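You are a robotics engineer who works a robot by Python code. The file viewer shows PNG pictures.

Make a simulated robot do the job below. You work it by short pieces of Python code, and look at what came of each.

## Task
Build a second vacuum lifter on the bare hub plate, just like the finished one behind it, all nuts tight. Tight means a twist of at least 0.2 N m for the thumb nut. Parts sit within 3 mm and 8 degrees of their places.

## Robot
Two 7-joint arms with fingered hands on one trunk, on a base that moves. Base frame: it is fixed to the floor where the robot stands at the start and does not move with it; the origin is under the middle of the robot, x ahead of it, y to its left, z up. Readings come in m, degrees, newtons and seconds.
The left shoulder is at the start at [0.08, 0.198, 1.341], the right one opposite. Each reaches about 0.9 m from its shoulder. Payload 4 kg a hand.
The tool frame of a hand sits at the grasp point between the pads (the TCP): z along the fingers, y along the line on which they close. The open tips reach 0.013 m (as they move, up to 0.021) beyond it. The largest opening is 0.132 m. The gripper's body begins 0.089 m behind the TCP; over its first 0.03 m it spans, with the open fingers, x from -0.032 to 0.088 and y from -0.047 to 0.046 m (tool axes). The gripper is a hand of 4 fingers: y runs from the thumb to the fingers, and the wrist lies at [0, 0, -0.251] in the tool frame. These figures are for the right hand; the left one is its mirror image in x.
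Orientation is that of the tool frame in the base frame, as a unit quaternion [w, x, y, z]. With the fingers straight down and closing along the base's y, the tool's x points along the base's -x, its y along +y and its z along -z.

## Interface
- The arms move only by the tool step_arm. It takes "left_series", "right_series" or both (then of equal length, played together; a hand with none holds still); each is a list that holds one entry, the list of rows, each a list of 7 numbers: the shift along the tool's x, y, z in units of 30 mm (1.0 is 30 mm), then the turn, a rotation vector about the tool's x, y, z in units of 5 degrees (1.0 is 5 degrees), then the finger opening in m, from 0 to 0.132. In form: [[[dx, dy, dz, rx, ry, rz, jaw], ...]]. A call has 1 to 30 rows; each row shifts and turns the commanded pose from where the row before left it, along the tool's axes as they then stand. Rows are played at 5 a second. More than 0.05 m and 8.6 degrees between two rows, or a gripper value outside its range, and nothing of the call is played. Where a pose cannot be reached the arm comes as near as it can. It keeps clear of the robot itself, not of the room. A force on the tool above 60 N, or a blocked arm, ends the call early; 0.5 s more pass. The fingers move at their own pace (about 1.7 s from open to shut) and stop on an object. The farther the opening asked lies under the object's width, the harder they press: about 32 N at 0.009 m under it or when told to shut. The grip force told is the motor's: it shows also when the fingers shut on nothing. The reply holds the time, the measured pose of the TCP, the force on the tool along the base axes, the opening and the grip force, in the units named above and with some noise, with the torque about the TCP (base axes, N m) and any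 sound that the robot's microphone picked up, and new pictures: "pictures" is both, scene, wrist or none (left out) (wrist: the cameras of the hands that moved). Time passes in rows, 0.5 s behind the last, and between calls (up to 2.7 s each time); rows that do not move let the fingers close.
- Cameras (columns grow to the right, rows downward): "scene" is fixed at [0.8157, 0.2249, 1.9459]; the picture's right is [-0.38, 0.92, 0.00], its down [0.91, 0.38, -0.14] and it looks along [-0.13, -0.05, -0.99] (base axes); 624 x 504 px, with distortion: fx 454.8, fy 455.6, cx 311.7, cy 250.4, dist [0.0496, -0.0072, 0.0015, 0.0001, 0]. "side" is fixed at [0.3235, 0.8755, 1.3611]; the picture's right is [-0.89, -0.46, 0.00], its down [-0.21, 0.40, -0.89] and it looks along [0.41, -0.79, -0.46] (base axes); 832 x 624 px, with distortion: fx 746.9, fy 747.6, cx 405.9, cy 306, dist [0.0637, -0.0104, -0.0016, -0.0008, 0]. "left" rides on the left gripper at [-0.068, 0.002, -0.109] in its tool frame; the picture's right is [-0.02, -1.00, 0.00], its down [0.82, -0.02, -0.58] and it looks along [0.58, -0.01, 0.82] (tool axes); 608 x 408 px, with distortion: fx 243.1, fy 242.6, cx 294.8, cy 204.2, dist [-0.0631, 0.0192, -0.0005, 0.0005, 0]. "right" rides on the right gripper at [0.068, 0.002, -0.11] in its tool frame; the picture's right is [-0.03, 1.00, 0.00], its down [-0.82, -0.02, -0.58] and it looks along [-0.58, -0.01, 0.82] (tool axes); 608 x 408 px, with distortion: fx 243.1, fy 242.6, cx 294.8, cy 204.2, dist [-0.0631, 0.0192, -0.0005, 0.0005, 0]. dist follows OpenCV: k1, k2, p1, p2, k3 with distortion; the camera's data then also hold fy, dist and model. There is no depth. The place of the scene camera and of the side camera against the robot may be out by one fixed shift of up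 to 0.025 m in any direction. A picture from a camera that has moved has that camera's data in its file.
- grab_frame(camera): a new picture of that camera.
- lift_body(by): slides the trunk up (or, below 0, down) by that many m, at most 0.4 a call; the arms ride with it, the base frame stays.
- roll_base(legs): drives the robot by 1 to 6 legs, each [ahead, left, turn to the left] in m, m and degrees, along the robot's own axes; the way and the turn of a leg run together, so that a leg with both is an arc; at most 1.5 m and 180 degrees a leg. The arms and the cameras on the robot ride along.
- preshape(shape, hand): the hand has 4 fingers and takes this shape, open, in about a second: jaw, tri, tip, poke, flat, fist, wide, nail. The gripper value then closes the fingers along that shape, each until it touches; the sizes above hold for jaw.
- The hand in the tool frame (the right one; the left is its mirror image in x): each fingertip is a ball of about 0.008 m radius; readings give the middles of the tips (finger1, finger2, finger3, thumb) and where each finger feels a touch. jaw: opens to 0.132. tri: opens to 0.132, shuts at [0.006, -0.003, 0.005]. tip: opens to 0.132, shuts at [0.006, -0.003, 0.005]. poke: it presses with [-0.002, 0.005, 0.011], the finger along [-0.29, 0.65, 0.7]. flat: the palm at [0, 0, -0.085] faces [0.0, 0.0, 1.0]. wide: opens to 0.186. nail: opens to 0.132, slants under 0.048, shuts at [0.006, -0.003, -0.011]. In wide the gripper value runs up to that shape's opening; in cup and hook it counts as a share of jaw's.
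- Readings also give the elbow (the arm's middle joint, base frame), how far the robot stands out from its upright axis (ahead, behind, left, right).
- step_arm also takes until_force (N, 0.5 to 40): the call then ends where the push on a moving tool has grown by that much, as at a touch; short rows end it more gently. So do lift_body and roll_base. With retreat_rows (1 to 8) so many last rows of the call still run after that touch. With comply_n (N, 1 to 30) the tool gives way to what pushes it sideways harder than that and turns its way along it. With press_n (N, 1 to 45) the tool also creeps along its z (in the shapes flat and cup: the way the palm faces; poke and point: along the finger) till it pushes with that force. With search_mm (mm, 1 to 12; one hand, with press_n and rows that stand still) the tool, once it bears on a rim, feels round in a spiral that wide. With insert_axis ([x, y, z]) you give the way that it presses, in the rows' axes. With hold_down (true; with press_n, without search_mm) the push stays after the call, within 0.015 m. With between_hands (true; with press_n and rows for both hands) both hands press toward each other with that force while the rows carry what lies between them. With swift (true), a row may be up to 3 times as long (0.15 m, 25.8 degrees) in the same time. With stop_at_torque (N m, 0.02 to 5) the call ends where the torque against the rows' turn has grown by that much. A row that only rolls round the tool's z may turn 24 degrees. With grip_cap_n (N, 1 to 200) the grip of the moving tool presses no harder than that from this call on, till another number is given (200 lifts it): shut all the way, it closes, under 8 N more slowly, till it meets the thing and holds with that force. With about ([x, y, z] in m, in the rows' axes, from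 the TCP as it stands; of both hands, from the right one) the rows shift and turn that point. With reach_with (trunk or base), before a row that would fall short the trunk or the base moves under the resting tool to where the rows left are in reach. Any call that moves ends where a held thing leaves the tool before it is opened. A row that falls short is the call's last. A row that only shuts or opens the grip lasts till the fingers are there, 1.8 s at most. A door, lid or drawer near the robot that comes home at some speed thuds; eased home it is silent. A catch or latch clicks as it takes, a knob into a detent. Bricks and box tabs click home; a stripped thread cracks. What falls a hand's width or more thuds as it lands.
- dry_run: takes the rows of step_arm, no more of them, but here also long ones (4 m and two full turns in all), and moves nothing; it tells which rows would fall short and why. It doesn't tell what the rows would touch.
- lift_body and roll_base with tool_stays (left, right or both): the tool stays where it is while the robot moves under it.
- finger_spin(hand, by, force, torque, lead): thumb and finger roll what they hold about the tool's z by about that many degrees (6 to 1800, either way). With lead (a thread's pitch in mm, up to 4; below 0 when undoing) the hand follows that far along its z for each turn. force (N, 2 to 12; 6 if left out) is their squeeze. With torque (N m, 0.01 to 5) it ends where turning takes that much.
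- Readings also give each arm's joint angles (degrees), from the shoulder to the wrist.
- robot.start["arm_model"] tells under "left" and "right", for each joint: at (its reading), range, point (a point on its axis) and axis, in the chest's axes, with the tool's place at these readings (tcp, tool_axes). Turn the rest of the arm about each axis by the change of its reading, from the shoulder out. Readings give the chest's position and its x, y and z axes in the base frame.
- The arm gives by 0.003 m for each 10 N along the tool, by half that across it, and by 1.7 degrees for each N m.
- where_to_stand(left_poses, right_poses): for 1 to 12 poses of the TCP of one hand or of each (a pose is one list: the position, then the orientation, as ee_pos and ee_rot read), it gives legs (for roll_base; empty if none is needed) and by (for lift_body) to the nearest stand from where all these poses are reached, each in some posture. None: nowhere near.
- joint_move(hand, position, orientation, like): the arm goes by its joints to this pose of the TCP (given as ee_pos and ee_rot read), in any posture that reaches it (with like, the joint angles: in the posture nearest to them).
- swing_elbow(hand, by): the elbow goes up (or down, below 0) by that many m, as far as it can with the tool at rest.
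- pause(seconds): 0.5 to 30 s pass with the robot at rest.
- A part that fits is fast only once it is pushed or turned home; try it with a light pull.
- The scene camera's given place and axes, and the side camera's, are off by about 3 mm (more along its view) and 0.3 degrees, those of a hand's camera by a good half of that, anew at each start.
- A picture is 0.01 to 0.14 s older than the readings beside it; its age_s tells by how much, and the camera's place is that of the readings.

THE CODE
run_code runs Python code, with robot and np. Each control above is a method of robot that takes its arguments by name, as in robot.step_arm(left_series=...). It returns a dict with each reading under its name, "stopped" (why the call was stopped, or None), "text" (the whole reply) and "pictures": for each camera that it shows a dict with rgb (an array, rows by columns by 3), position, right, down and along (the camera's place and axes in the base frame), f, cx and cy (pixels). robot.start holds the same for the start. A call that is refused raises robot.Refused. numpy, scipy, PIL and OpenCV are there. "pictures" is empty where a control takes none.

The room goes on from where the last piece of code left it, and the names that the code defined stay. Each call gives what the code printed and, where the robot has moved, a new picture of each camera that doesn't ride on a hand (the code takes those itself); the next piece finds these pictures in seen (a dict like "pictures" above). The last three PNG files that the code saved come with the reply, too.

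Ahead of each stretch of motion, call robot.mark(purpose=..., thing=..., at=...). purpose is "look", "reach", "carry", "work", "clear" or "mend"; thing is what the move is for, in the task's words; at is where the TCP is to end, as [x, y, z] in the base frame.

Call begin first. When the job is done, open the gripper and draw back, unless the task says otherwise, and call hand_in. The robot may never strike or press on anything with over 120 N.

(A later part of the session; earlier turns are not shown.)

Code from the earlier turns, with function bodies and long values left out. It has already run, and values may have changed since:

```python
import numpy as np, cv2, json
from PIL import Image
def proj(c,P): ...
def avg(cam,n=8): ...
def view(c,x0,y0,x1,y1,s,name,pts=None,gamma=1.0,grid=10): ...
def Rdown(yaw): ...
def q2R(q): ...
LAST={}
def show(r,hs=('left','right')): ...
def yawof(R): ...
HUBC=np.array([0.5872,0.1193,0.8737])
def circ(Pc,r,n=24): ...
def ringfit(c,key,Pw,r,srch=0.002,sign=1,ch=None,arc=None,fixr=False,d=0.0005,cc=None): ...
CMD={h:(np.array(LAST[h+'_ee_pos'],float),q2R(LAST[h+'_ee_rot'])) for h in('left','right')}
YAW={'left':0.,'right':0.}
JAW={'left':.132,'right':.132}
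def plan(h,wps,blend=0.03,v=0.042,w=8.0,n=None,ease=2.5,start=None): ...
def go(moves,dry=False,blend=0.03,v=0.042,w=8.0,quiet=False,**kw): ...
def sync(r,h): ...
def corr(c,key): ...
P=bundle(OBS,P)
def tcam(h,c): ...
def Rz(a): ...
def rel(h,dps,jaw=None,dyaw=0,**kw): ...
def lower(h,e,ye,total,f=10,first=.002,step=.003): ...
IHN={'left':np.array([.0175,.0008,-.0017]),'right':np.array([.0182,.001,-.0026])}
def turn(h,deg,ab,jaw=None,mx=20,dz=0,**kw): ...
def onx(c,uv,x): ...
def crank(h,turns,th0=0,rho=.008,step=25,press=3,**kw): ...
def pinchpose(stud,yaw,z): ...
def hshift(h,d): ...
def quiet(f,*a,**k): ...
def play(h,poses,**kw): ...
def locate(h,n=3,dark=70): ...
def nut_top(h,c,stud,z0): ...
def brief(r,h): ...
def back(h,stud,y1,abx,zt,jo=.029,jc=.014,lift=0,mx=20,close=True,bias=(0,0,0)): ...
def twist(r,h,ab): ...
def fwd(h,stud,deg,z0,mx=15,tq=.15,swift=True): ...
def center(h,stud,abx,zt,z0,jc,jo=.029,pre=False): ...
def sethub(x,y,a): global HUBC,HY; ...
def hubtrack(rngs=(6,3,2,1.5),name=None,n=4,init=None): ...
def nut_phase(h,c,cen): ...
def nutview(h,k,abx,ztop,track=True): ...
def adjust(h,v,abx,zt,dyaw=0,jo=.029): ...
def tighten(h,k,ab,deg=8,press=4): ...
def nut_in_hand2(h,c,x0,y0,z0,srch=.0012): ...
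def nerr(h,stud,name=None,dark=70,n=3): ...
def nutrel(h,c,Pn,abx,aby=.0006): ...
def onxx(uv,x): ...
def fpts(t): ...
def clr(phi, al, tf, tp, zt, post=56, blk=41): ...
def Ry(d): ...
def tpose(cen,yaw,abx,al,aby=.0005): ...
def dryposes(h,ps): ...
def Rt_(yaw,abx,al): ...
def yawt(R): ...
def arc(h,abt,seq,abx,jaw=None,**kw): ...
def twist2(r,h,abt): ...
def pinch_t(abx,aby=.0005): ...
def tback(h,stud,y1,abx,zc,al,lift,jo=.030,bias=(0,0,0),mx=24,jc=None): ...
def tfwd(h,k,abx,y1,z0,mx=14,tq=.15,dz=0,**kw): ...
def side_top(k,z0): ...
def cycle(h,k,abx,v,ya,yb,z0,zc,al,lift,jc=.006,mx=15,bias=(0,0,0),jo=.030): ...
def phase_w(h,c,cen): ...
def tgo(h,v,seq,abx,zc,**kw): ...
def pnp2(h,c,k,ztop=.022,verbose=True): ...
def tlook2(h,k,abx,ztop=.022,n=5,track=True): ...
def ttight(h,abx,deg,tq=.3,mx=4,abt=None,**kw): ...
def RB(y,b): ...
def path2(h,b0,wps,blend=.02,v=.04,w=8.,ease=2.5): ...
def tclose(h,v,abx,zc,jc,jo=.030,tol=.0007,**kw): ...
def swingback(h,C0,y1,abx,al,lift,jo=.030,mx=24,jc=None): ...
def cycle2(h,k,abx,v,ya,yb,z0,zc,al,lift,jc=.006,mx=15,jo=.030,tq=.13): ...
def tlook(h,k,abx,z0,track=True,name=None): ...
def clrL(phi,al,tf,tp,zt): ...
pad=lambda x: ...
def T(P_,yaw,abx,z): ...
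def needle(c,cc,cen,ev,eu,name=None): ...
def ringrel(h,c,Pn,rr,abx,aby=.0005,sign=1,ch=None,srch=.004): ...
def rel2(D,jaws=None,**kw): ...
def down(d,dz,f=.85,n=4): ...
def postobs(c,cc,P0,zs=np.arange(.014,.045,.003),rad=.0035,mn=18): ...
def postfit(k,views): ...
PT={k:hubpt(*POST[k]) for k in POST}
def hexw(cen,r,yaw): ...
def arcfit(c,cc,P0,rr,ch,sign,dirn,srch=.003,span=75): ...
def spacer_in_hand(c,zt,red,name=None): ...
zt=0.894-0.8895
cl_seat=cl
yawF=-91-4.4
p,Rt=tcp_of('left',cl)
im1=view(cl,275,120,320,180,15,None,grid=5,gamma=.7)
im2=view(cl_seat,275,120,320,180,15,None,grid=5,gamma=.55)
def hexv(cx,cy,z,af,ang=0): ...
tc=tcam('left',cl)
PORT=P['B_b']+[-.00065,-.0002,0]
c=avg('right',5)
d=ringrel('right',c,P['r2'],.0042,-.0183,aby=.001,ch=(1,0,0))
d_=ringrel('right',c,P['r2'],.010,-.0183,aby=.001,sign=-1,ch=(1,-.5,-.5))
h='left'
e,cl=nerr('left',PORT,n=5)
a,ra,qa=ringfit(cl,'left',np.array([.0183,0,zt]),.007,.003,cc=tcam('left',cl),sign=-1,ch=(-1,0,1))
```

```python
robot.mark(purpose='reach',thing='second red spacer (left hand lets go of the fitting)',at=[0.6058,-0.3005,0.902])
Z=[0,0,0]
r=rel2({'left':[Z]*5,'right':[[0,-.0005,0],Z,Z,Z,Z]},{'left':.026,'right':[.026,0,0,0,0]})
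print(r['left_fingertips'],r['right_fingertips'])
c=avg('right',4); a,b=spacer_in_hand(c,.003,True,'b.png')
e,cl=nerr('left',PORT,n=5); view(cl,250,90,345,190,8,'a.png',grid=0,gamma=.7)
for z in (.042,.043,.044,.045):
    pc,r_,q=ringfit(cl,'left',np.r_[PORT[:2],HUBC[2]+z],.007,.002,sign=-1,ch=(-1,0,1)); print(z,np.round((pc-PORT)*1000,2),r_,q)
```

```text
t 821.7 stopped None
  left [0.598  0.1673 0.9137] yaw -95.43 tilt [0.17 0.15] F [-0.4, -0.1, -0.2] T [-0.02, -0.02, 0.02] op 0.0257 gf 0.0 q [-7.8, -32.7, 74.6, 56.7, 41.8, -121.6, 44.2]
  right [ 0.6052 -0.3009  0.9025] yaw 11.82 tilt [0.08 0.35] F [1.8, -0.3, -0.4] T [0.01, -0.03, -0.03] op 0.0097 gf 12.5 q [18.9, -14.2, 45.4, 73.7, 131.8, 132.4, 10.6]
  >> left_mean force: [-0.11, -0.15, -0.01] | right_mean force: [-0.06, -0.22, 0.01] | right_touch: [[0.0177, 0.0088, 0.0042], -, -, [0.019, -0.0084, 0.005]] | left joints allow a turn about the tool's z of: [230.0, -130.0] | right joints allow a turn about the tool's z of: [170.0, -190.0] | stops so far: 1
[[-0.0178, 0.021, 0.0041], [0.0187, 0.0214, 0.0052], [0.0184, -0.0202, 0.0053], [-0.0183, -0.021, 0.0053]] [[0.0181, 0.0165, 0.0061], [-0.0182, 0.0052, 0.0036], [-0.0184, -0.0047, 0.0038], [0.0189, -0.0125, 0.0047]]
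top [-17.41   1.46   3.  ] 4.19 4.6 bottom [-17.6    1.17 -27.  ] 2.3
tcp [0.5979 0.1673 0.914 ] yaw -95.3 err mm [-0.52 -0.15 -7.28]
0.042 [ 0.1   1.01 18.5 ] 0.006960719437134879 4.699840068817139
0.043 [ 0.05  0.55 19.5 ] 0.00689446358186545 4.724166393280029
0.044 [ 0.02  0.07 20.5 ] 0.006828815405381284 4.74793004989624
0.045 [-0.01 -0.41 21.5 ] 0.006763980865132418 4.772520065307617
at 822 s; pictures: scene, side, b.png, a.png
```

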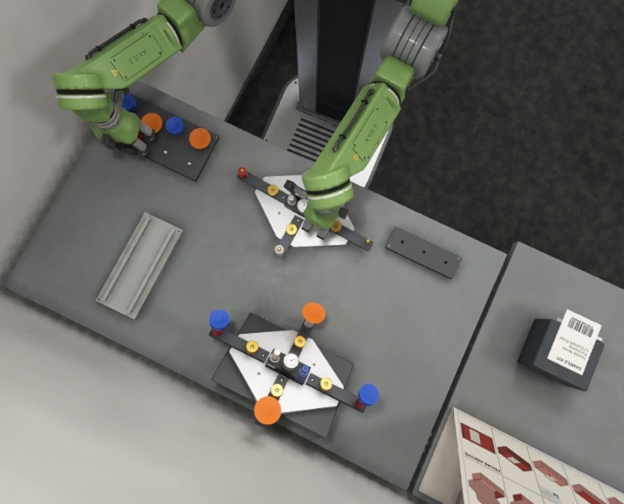

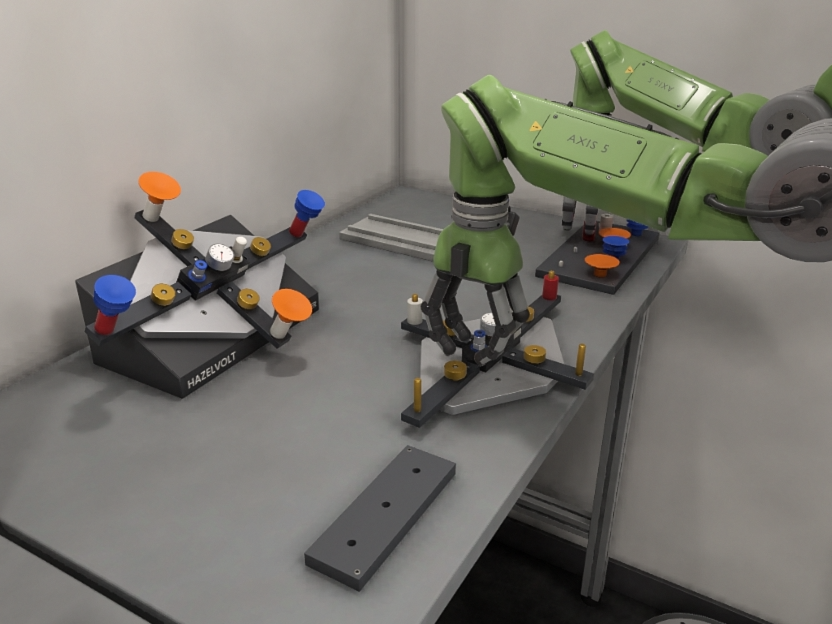

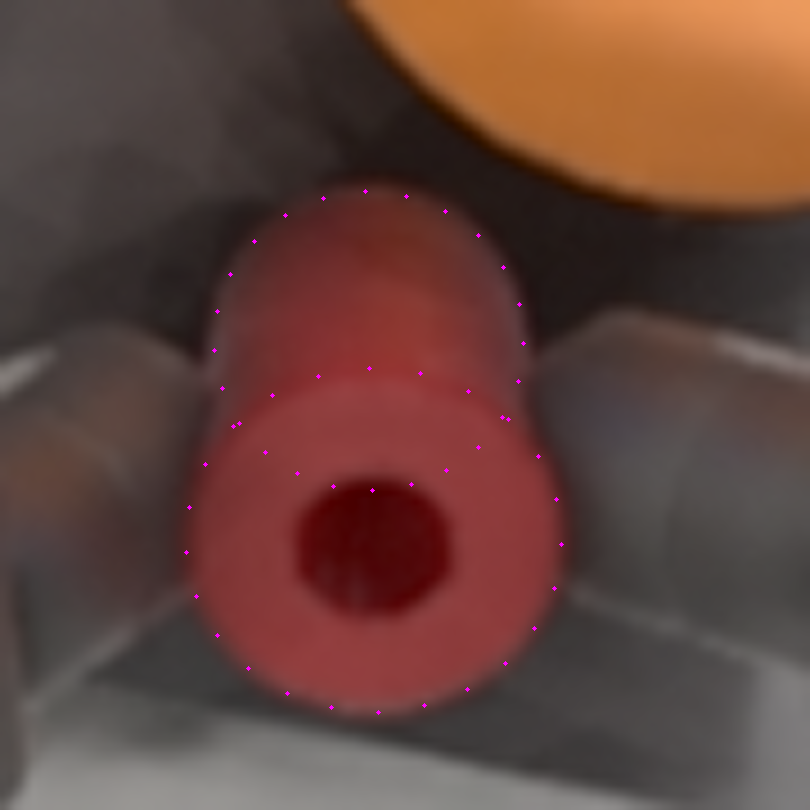

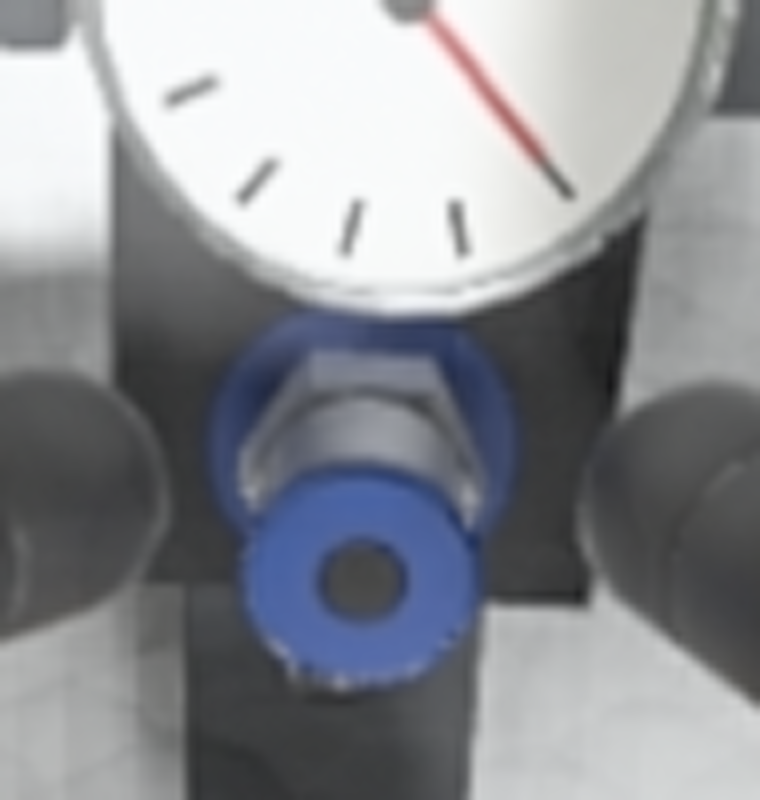

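```python
print(robot.start['left_ee_pos'],robot.start['right_ee_pos'],yawof(q2R(robot.start['left_ee_rot'])))
IHN['right']=b.copy(); c_r2=c
hubtrack((2,1.5))
pL=CMD['left'][0]; pR=CMD['right'][0]
print(pL,pR,LAST['left_ee_pos'],LAST['right_ee_pos'])
tL=T(PT['L'],20,-.0176,.9615)[0]-Rz(20)@np.array([0,.0012,0]); print(tL)
mv={'left':[(pL+[0,0,.06],yawF,.026),(np.array([.50,.42,1.01]),-80,.04),(np.array([.34,.53,1.03]),-60,.05)],
    'right':[(pR+[0,0,.075],12,0),(np.r_[tL[:2]+[0,-.03],.977],20,0),(tL,20,0)]}
rd=go(mv,dry=True)
```

```text
[0.3457, 0.1788, 0.9863] [0.3657, -0.1297, 0.9874] -0.0
hub [ 0.5934  0.1175 -7.7504] moved [ 0.03 -0.09 -0.04] edges [124, 75] med 0.05
[0.5983 0.1672 0.914 ] [ 0.6074 -0.3006  0.902 ] [0.598, 0.1673, 0.9137] [0.6052, -0.3009, 0.9025]
[0.6301 0.2862 0.9615]
19 rows: every row is in reach
left fingertips at the last pose, as now bent (base frame): [[0.367, 0.527, 1.024], [0.349, 0.558, 1.024], [0.314, 0.538, 1.024], [0.331, 0.506, 1.024]]
right fingertips at the last pose, as now bent (base frame): [[0.606, 0.295, 0.959], [0.644, 0.297, 0.96], [0.647, 0.287, 0.96], [0.616, 0.267, 0.959]]
at 822 s; pictures: scene, side
```

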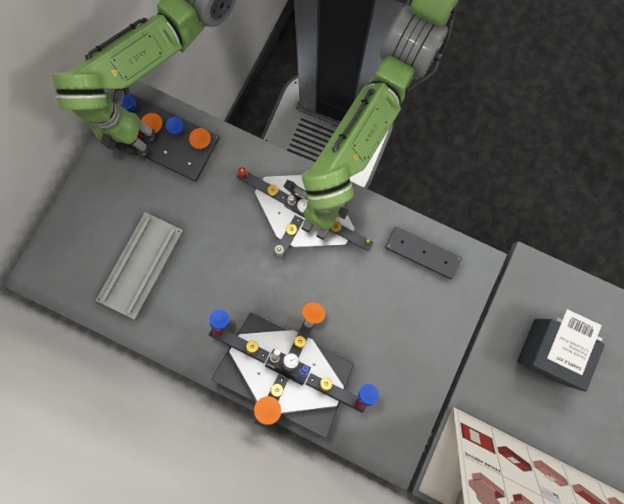

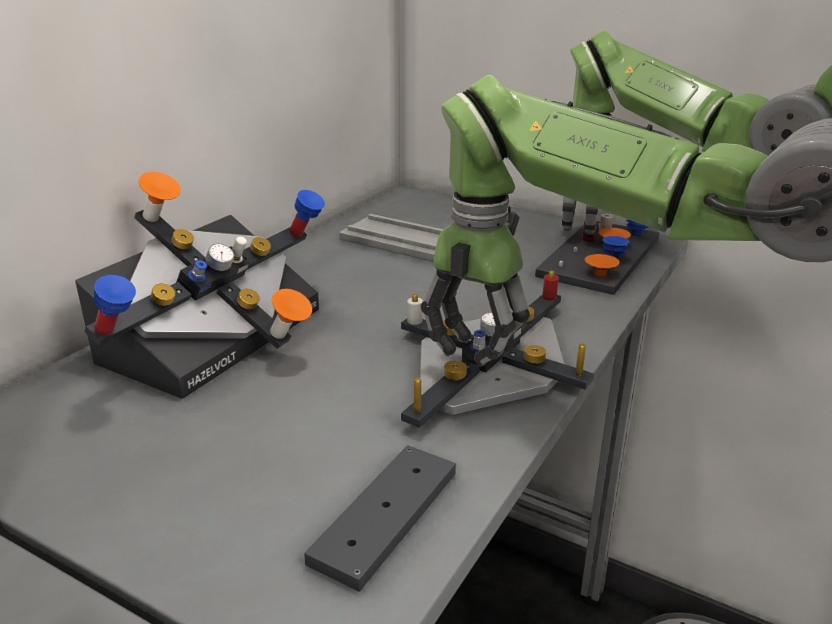

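```python
def go2(moves,pre={},dry=False,blend=.03,v=.042,w=8.0,**kw):
    """as go, with slow straight rows (z shifts) ahead, in the same call"""
    k=max([len(x) for x in pre.values()]+[0]); old=dict(CMD); PRE={}
    for h in moves:
        zs=list(pre.get(h,[0]*k)); p,R=CMD[h]
        PRE[h]=[[float(x) for x in np.r_[R.T@np.array([0,0,z])/.03,0,0,0,JAW[h]]] for z in zs]; CMD[h]=(p+[0,0,sum(zs)],R)
    n=max(len(plan(h,x,blend,v,w)[0]) for h,x in moves.items()); PL={h:plan(h,x,blend,v,w,n=n) for h,x in moves.items()}
    CMD.update(old); rows={h:PRE[h]+PL[h][0] for h in PL}; n+=k
    if dry:
        r=robot.dry_run(**{h+'_series':[rows[h][:30]] for h in PL}); print(n,'rows:',r['text']); return r
    for i in range(0,n,30):
        r=robot.step_arm(**{h+'_series':[rows[h][i:i+30]] for h in PL},**kw)
        if r['stopped']: break
    for h in PL:
        p,R,y,j=PL[h][1]; JAW[h]=j
        if r['stopped']: sync(r,h)
        else: CMD[h]=(p,R); YAW[h]=y
    show(r,list(PL))
    for h in PL: print('  err mm',np.round((np.array(r[h+'_ee_pos'])-PL[h][1][0])*1000,1),'rows',n)
    return r
robot.mark(purpose='carry',thing='second red spacer onto the left post (left hand draws back)',at=[0.630,0.286,0.911])
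r=go2(mv,pre={'right':[.002,.005,.007],'left':[.003,.007,.010]})
c=avg('right',5); a,b=spacer_in_hand(c,.003,True,'b.png'); IHN['right']=b.copy()
e,c=nerr('right',PT['L']+[0,0,.048],n=5)
view(c,200,40,400,240,5,'a.png',pts=proj(corr(c,'right'),circ(PT['L']+[0,0,.010],.004)),grid=0,gamma=.7)
```

```text
t 824.5 stopped stopped in row 10 (left hand): the arm was blocked (arm near the robot's body); the commanded pose is now the measured one
  left [0.5628 0.2561 0.9867] yaw -90.49 tilt [ 0.24 -0.08] F [-0.7, 0.0, -0.3] T [0.02, 0.01, 0.0] op 0.0318 gf 0.1 q [7.1, -43.2, 83.7, 70.8, 57.3, -144.2, 49.7]
  right [ 0.6109 -0.1561  0.9774] yaw 14.01 tilt [0.17 0.48] F [-0.3, 0.7, 0.1] T [0.0, -0.04, 0.02] op 0.0098 gf 12.6 q [-3.2, -23.1, 65.6, 72.5, 116.3, 152.9, 15.1]
  >> right_touch: [[0.0182, 0.0102, 0.005], -, -, [0.0191, -0.0084, 0.0041]] | left joints allow a turn about the tool's z of: [230.0, -20.0] | right joints allow a turn about the tool's z of: [160.0, -200.0] | stops so far: 2 | stopped in row 10 (left hand): the arm was blocked (arm near the robot's body); the commanded pose is now the measured one
  err mm [ 222.8 -273.9  -43.3] rows 21
  err mm [ -19.2 -442.3   15.9] rows 21
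top [-17.34   1.48   3.  ] 4.15 5.5 bottom [-17.68   1.07 -27.  ] 4.0
tcp [ 0.6109 -0.1569  0.9776] yaw 14.0 err mm [ -19.67 -441.07   28.26]
at 824 s; pictures: scene, side, b.png, a.png
```

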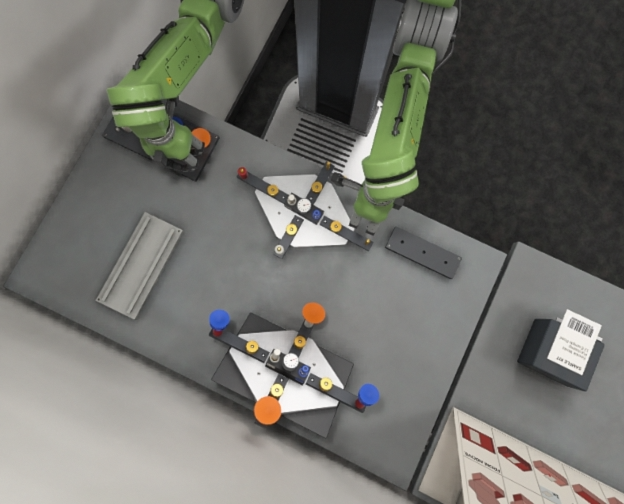

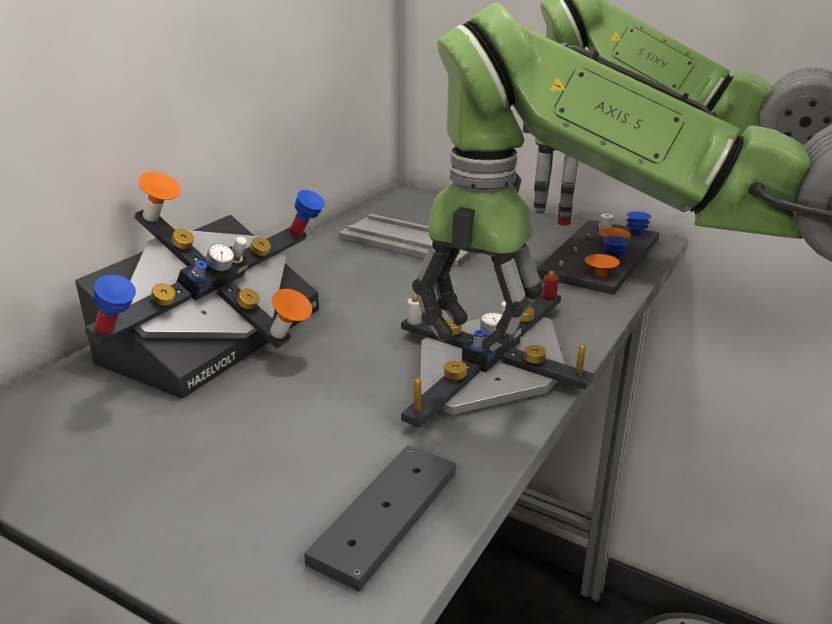

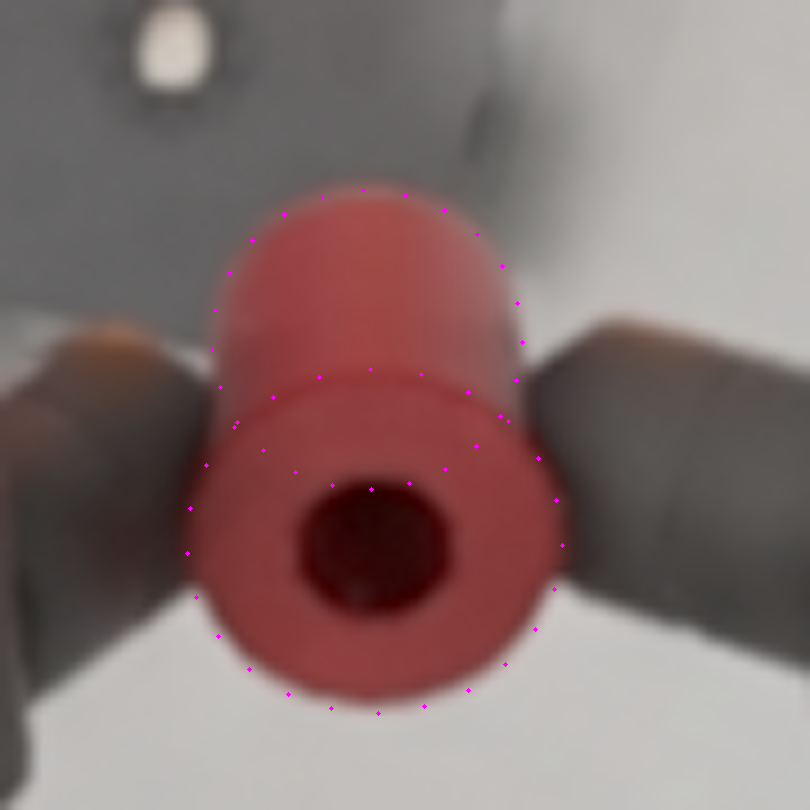

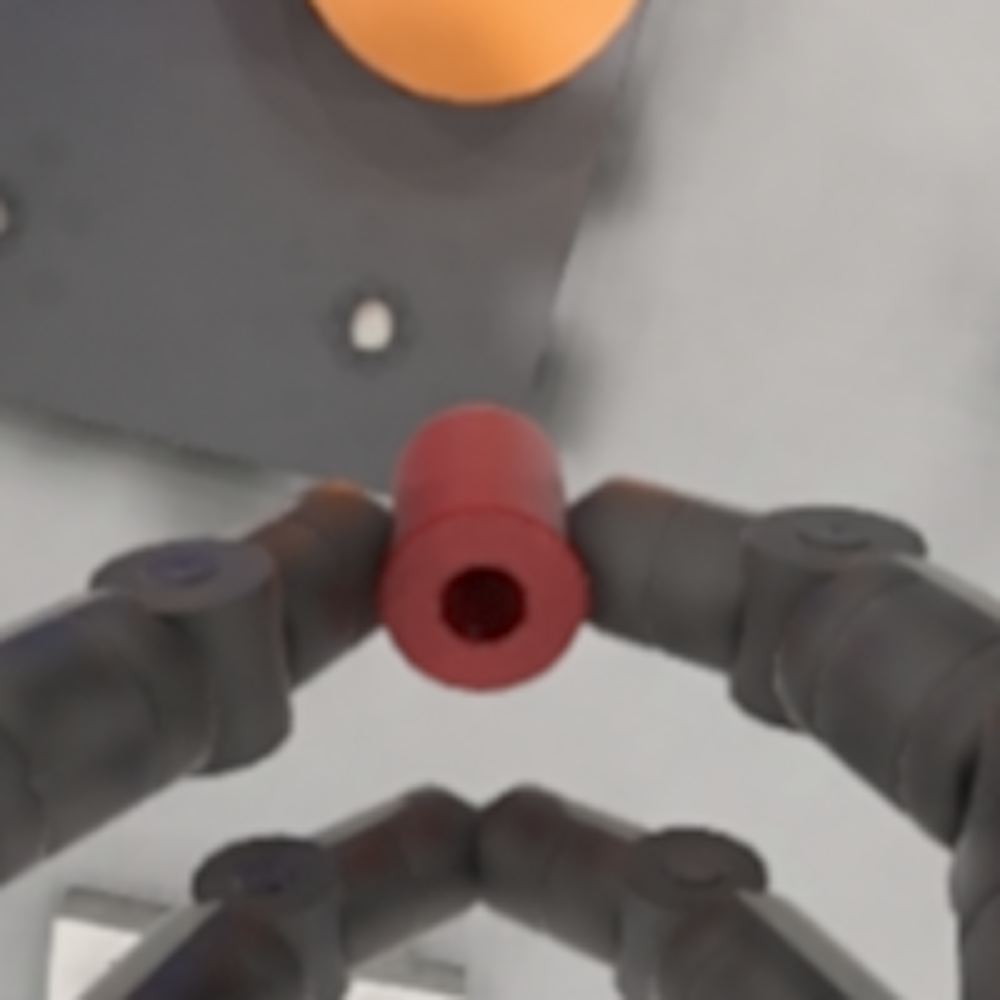

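```python
print({k:v for k,v in LAST.items() if 'elbow' in k or 'chest' in k or 'trunk' in k or 'stands' in k})
print(robot.start['left_joint angles'],robot.start['left_elbow'] if 'left_elbow' in robot.start else '')
print([ (j['range'],j['at']) for j in robot.start['arm_model']['left']['joints']] if 'joints' in robot.start['arm_model']['left'] else robot.start['arm_model']['left'])
print(CMD,YAW)
```

```text
{'left_elbow': [0.2653, 0.2185, 1.1608], 'right_elbow': [0.3158, -0.1738, 1.1341], 'trunk travel left (down, up)': [-0.797, 0.043], 'stands out': [0.506, 0.275, 0.297, 0.275], 'chest position': [0.1655, 0.0194, 1.388], 'chest axes': [[1.0, -0.0001, -0.0013], [0.0001, 1.0, -0.0001], [0.0013, 0.0001, 1.0]]}
[-4.2, -62.0, 95.1, 82.2, 65.7, -154.6, 159.8] [0.0555, 0.2018, 1.1436]
{'at': [-4.16, -61.99, 95.11, 82.21, 65.67, -154.57, 159.82], 'range': [[-107.0, 107.0], [-66.0, 124.0], [-26.0, 95.0], [2.0, 147.0], [-164.0, 164.0], [-164.0, 164.0], [-172.0, 172.0]], 'point': [[0.0789, 0.1974, 0.1003], [0.079, 0.1974, 0.0002], [-0.0689, 0.2082, -0.0788], [0.0528, 0.1994, -0.1996], [0.1562, 0.1918, -0.1904], [0.3432, 0.1782, -0.1014], [0.3433, 0.1783, -0.1714]], 'axis': [[-0.0008, -0.0001, 1.0], [-0.0726, -0.9974, -0.0001], [-0.0726, -0.9974, -0.0001], [-0.0726, -0.9974, -0.0001], [-0.9011, 0.0656, -0.4285], [-0.8139, -0.2986, 0.4985], [-0.0018, -0.0008, 1.0]], 'slides': [False, False, False, False, False, False, False], 'tcp': [0.3436, 0.1784, -0.3528], 'tool_axes': [[-1.0, 0.0007, -0.0018], [0.0007, 1.0, 0.0008], [0.0018, 0.0008, -1.0]]}
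{'left': (array([0.5628, 0.2561, 0.9867]), array([[ 0.0085,  1.    ,  0.0042],
       [ 1.    , -0.0085, -0.0014],
       [-0.0014,  0.0042, -1.    ]])), 'right': (array([ 0.6109, -0.1561,  0.9774]), array([[-0.9703, -0.2421,  0.003 ],
       [-0.242 ,  0.9702,  0.0084],
       [-0.0049,  0.0074, -1.    ]]))} {'left': np.float64(-90.48607133566703), 'right': np.float64(14.009573412656378)}
at 824 s; pictures: none, as the robot has not moved
```

```python
robot.mark(purpose='carry',thing='second red spacer onto the left post (left hand draws back)',at=[0.630,0.286,0.911])
tL=T(PT['L'],20,-.0176,.9615)[0]-Rz(20)@np.array([0,.0012,0])
mv={'left':[(np.array([.56,.45,.98]),-94,.035),(np.array([.42,.59,.96]),-78,.04),(np.array([.24,.63,.94]),-60,.05)],
    'right':[(np.r_[tL[:2]+[0,-.03],.977],20,0),(tL,20,0)]}
rd=go(mv,dry=True,blend=.06)
if 'every row is in reach' in rd['text']:
    r=go(mv,blend=.06)
    c=avg('right',5); a,b=spacer_in_hand(c,.003,True); IHN['right']=b.copy()
    e,c=nerr('right',PT['L']+[0,0,.048],n=5)
    view(c,200,40,400,240,5,'a.png',pts=proj(corr(c,'right'),circ(PT['L']+[0,0,.010],.004)),grid=0,gamma=.7)
```

```text
17 rows: every row is in reach
left fingertips at the last pose, as now bent (base frame): [[0.269, 0.625, 0.934], [0.251, 0.657, 0.933], [0.21, 0.633, 0.933], [0.228, 0.601, 0.934]]
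right fingertips at the last pose, as now bent (base frame): [[0.607, 0.295, 0.955], [0.645, 0.297, 0.956], [0.648, 0.287, 0.956], [0.617, 0.267, 0.955]]
t 825.5 stopped stopped in row 2 (left hand): the arm was blocked (arm near the robot's body); the commanded pose is now the measured one
  left [0.5623 0.2574 0.9863] yaw -90.49 tilt [ 0.24 -0.08] F [-0.8, 0.4, -0.6] T [0.0, -0.01, 0.02] op 0.0468 gf 0.0 q [7.3, -41.9, 82.3, 72.5, 59.9, -147.5, 52.1]
  right [ 0.6116 -0.1548  0.9791] yaw 14.01 tilt [0.17 0.48] F [-0.9, 0.1, -0.7] T [-0.02, -0.03, 0.02] op 0.0098 gf 11.8 q [-3.2, -23.7, 67.6, 71.4, 115.6, 153.7, 14.5]
  >> right_touch: [[0.0182, 0.0099, 0.0054], -, -, [0.0186, -0.0081, 0.0059]] | left joints allow a turn about the tool's z of: [230.0, -10.0] | right joints allow a turn about the tool's z of: [160.0, -200.0] | stops so far: 3 | stopped in row 2 (left hand): the arm was blocked (arm near the robot's body); the commanded pose is now the measured one
  err mm [ 322.3 -372.6   46.3] rows 17
  err mm [ -18.5 -441.    17.6] rows 17
top [-17.34   1.47   3.  ] 4.15 5.4 bottom [-17.68   1.05 -27.  ] 3.9
tcp [ 0.611  -0.1559  0.9789] yaw 13.9 err mm [ -19.51 -440.12   29.48]
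at 826 s; pictures: scene, side, a.png
```

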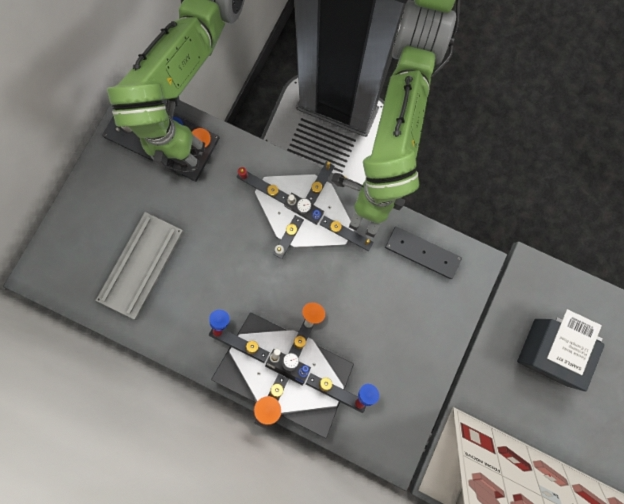

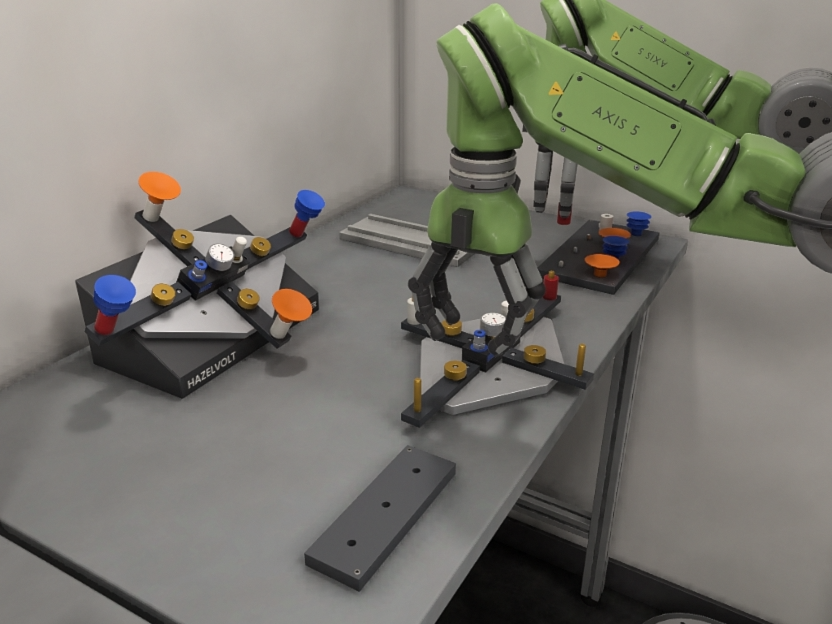

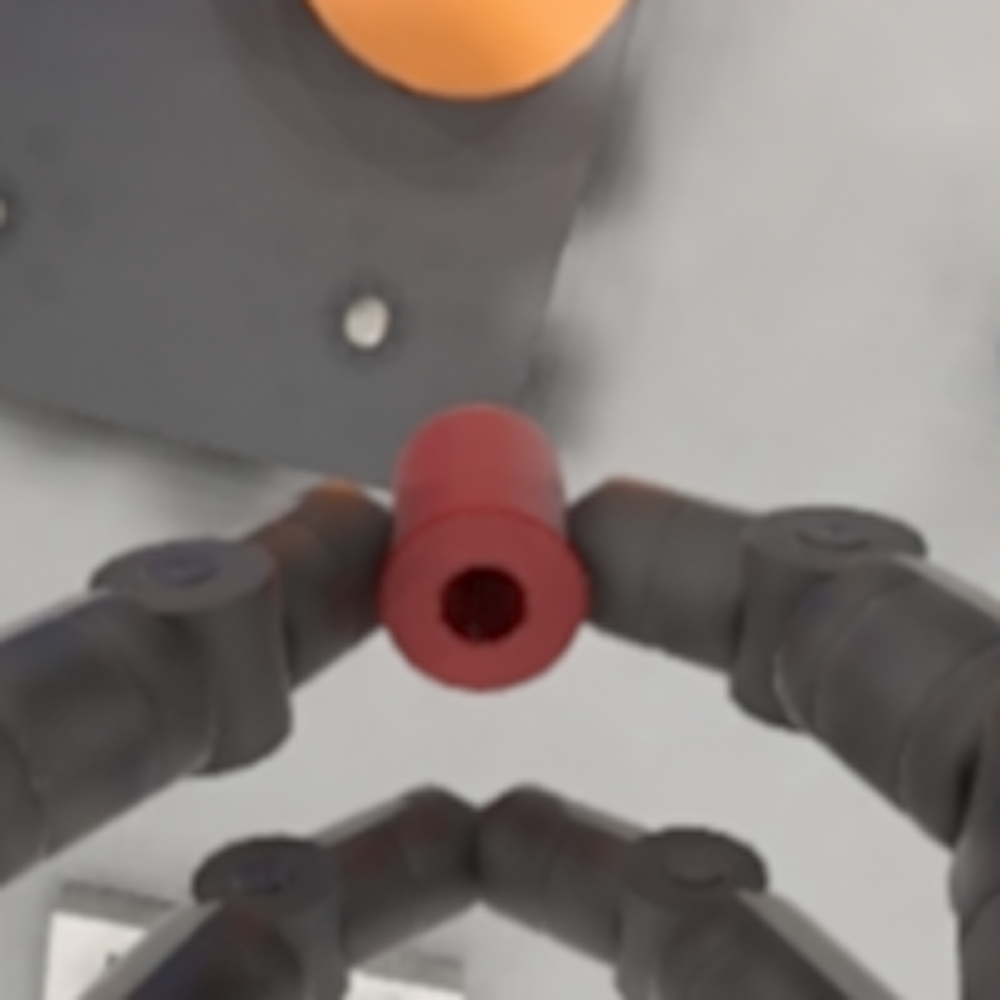

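```python
robot.mark(purpose='clear',thing='left hand away from the lifter',at=[0.66,0.58,1.0])
mv={'left':[(np.array([.655,.265,.975]),-93,.047),(np.array([.675,.45,.985]),-93,.047),(np.array([.66,.58,1.0]),-88,.047)]}
rd=go(mv,dry=True,blend=.05,v=.035)
if 'every row is in reach' in rd['text']:
    r=go(mv,blend=.05,v=.035)
```

```text
14 rows: every row is in reach
left fingertips at the last pose, as now bent (base frame): [[0.693, 0.562, 0.996], [0.692, 0.598, 0.995], [0.628, 0.596, 0.994], [0.629, 0.56, 0.995]]
t 828.8 stopped None
  left [0.6626 0.5812 0.9989] yaw -88.06 tilt [ 0.08 -0.08] F [0.1, -0.9, -0.4] T [0.01, -0.02, 0.0] op 0.0477 gf 0.0 q [41.2, 26.9, 43.9, 33.5, 47.9, -131.2, 8.6]
  >> right_touch: [[0.0183, 0.0102, 0.0056], -, -, [0.0193, -0.008, 0.0048]] | left joints allow a turn about the tool's z of: [190.0, -170.0] | stops so far: 3
  err mm [ 2.6  1.2 -1.1] rows 14
at 829 s; pictures: scene, side
```

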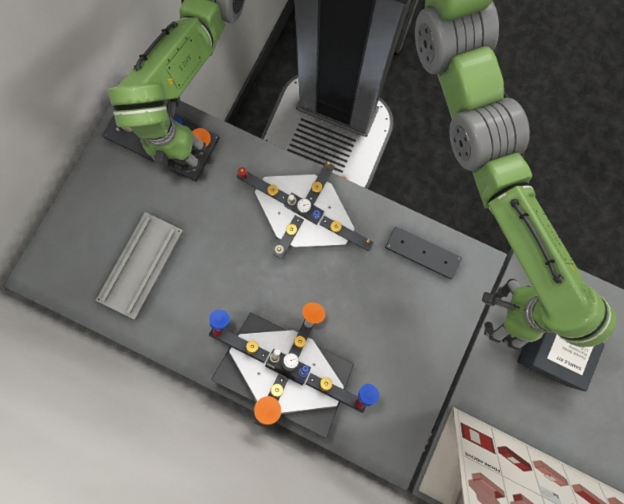

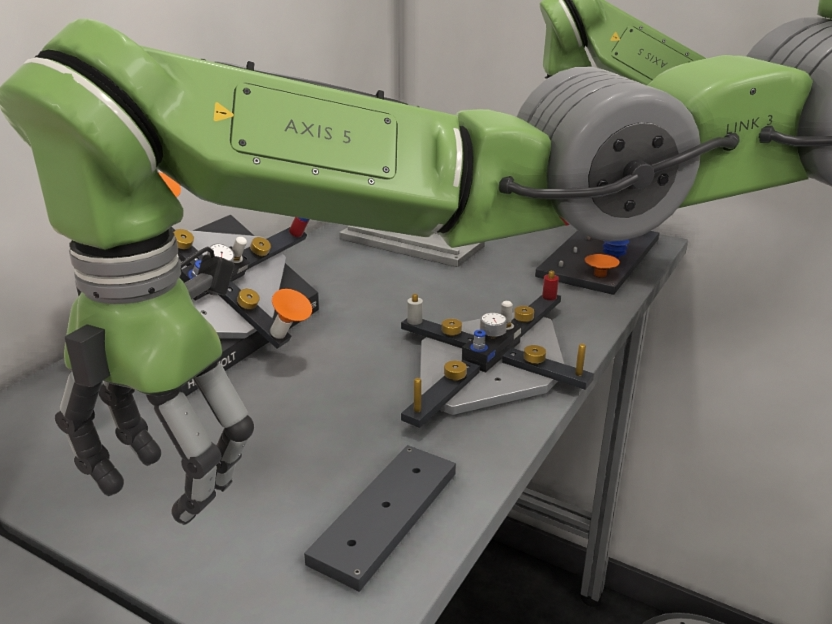

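```python
robot.mark(purpose='carry',thing='second red spacer onto the left post',at=[0.630,0.286,0.911])
mv={'right':[(np.r_[tL[:2]+[0,-.03],.975],20,0),(tL,20,0)]}
rd=go(mv,dry=True,blend=.03)
if 'every row is in reach' in rd['text']:
    r=go(mv,blend=.03)
    c=avg('right',5); a,b=spacer_in_hand(c,.003,True); IHN['right']=b.copy()
    e,c=nerr('right',PT['L']+[0,0,.048],n=5)
    view(c,200,40,400,240,5,'a.png',pts=proj(corr(c,'right'),circ(PT['L']+[0,0,.010],.004)),grid=0,gamma=.7)
    sd=avg('side',6); view(sd,385,330,455,430,9,'b.png',grid=0,gamma=.7)
```

```text
14 rows: every row is in reach
right fingertips at the last pose, as now bent (base frame): [[0.607, 0.294, 0.956], [0.645, 0.296, 0.957], [0.648, 0.287, 0.957], [0.617, 0.267, 0.956]]
t 832.7 stopped None
  right [0.6308 0.2846 0.9609] yaw 19.81 tilt [0.19 0.27] F [-0.3, -0.1, 0.2] T [0.01, -0.03, -0.01] op 0.0098 gf 11.6 q [-50.1, 50.7, 7.2, 36.5, 141.9, 115.0, 82.2]
  >> right_touch: [[0.0185, 0.01, 0.0057], -, -, [0.0191, -0.0078, 0.0051]] | right joints allow a turn about the tool's z of: [90.0, -260.0] | stops so far: 3
  err mm [ 0.7 -1.6 -0.6] rows 14
top [-17.18   1.44   3.  ] 4.15 5.9 bottom [-17.53   1.14 -27.  ] 3.5
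tcp [0.6312 0.2843 0.9619] yaw 19.9 err mm [ 1.23 -1.74 12.58]
at 833 s; pictures: scene, side, a.png, b.png
```

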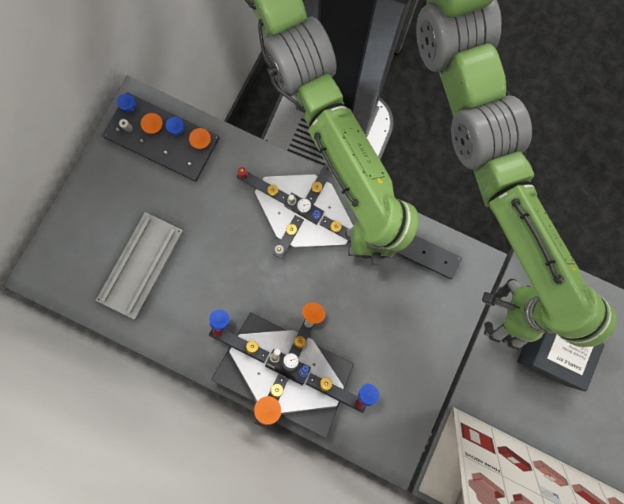

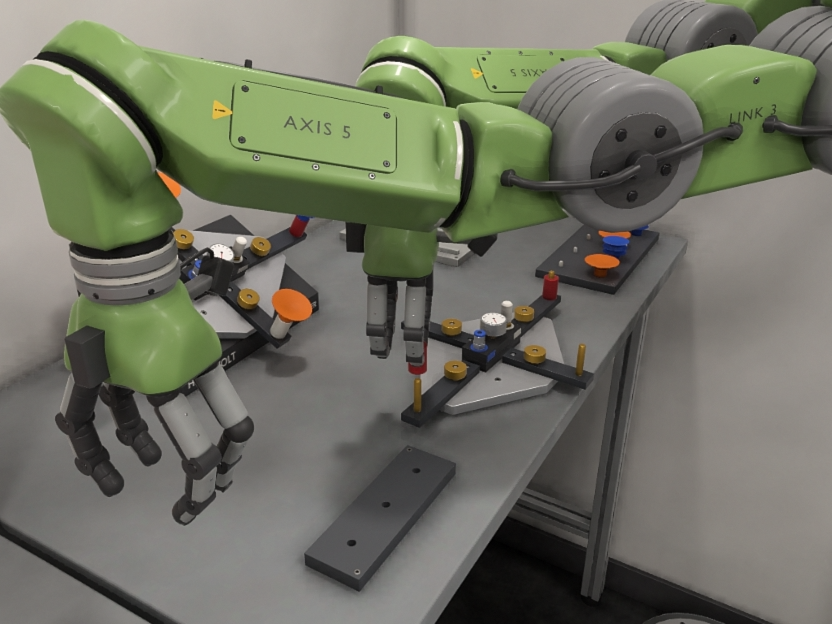

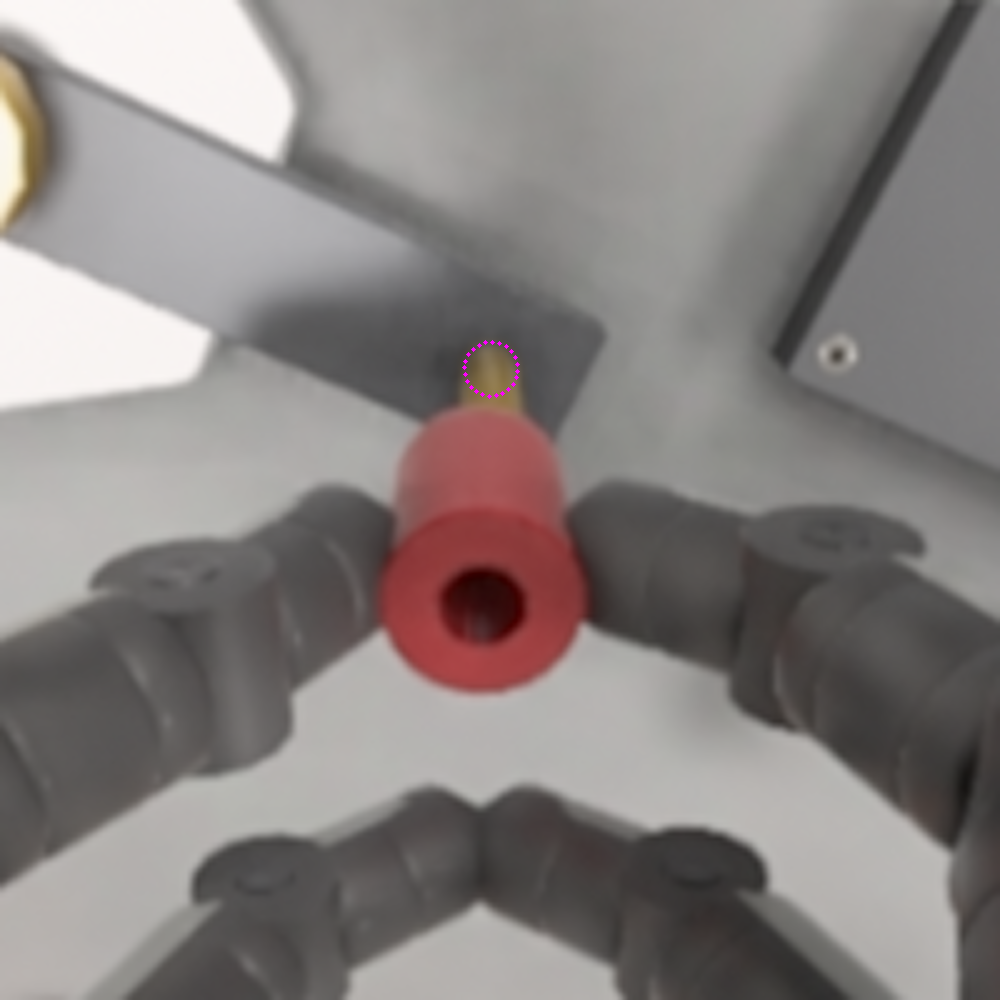

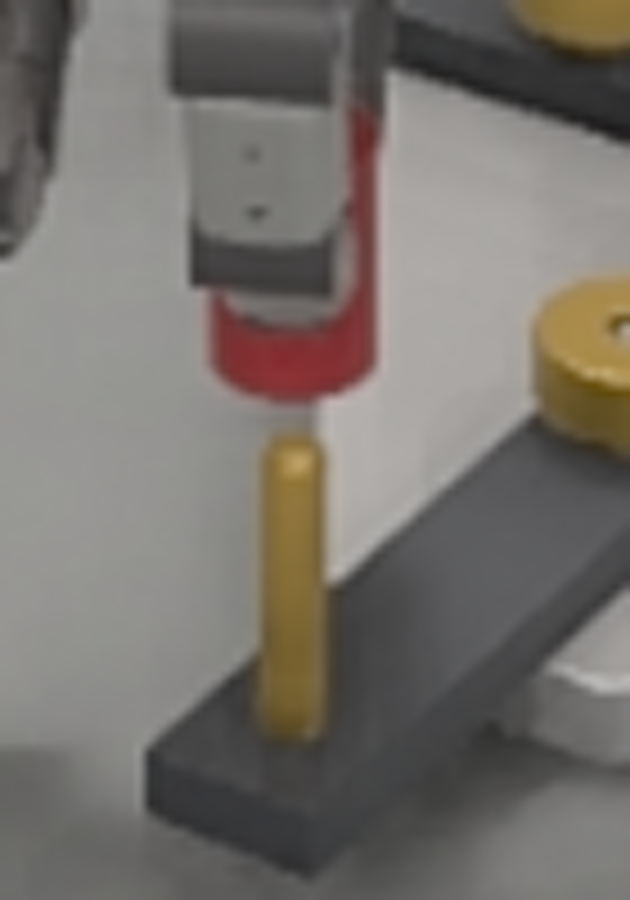

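```python
def slide_spacer(k,e,red):
    h='right'
    r=rel(h,down(-e,-(e[2]-.0042),f=.85,n=4),until_force=3)
    e,c=nerr(h,PT[k]+[0,0,.048],n=4)
    if r['stopped'] or np.linalg.norm(e[:2])>.0011: return e,c,False
    r=lower(h,e*[.7,.7,0],0,.011,f=2.5,first=.001,step=.0025)
    if not r['stopped']:
        e,c=nerr(h,PT[k]+[0,0,.010],n=3)
        r=lower(h,0*e,0,e[2]+.0008,f=4,first=.004,step=.005)
    e,c=nerr(h,PT[k]+[0,0,.010],n=4)
    return e,c,True
e,c,ok=slide_spacer('L',e,True); print(ok)
view(c,220,60,380,220,5,'a.png',grid=0,gamma=.7)
sd=avg('side',6); view(sd,385,330,455,430,9,'b.png',grid=0,gamma=.7)
```

```text
t 833.9 stopped None
  right [0.628  0.2872 0.9512] yaw 19.81 tilt [0.07 0.25] F [0.5, -0.7, -0.2] T [0.0, 0.04, -0.04] op 0.0098 gf 11.8 q [-50.3, 51.7, 5.5, 35.5, 143.1, 112.6, 83.7]
  >> right_touch: [[0.0177, 0.0097, 0.0051], -, -, [0.0193, -0.0081, 0.0053]] | right joints allow a turn about the tool's z of: [90.0, -260.0] | stops so far: 3
tcp [0.6293 0.286  0.9525] yaw 19.8 err mm [-0.64 -0.    3.13]
t 835.4 stopped None
  right [0.6297 0.2871 0.9415] yaw 19.70 tilt [0.07 0.25] F [0.1, 0.1, -0.1] T [-0.03, 0.03, -0.01] op 0.0098 gf 12.0 q [-50.3, 52.8, 3.6, 34.3, 144.6, 109.8, 85.1]
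  >> right_touch: [[0.0184, 0.0096, 0.0047], -, -, [0.0192, -0.0083, 0.0038]] | right joints allow a turn about the tool's z of: [80.0, -260.0] | stops so far: 3
  went down mm 9.7
tcp [0.6308 0.2859 0.9426] yaw 19.7 err mm [ 0.73 -0.16 31.27]
t 837.4 stopped None
  right [0.6301 0.2862 0.9114] yaw 19.81 tilt [-0.02  0.11] F [-1.4, -0.1, 1.5] T [-0.02, 0.06, -0.04] op 0.0096 gf 12.1 q [-50.3, 59.2, -4.1, 27.3, 149.8, 98.7, 90.3]
  >> right_touch: [[0.018, 0.0101, 0.0041], -, -, [0.0194, -0.0079, 0.0051]] | right joints allow a turn about the tool's z of: [80.0, -260.0] | stops so far: 3
  went down mm 30.1
tcp [0.6306 0.2857 0.9104] yaw 19.8 err mm [ 0.52 -0.29 -0.89]
True
at 837 s; pictures: scene, side, a.png, b.png
```

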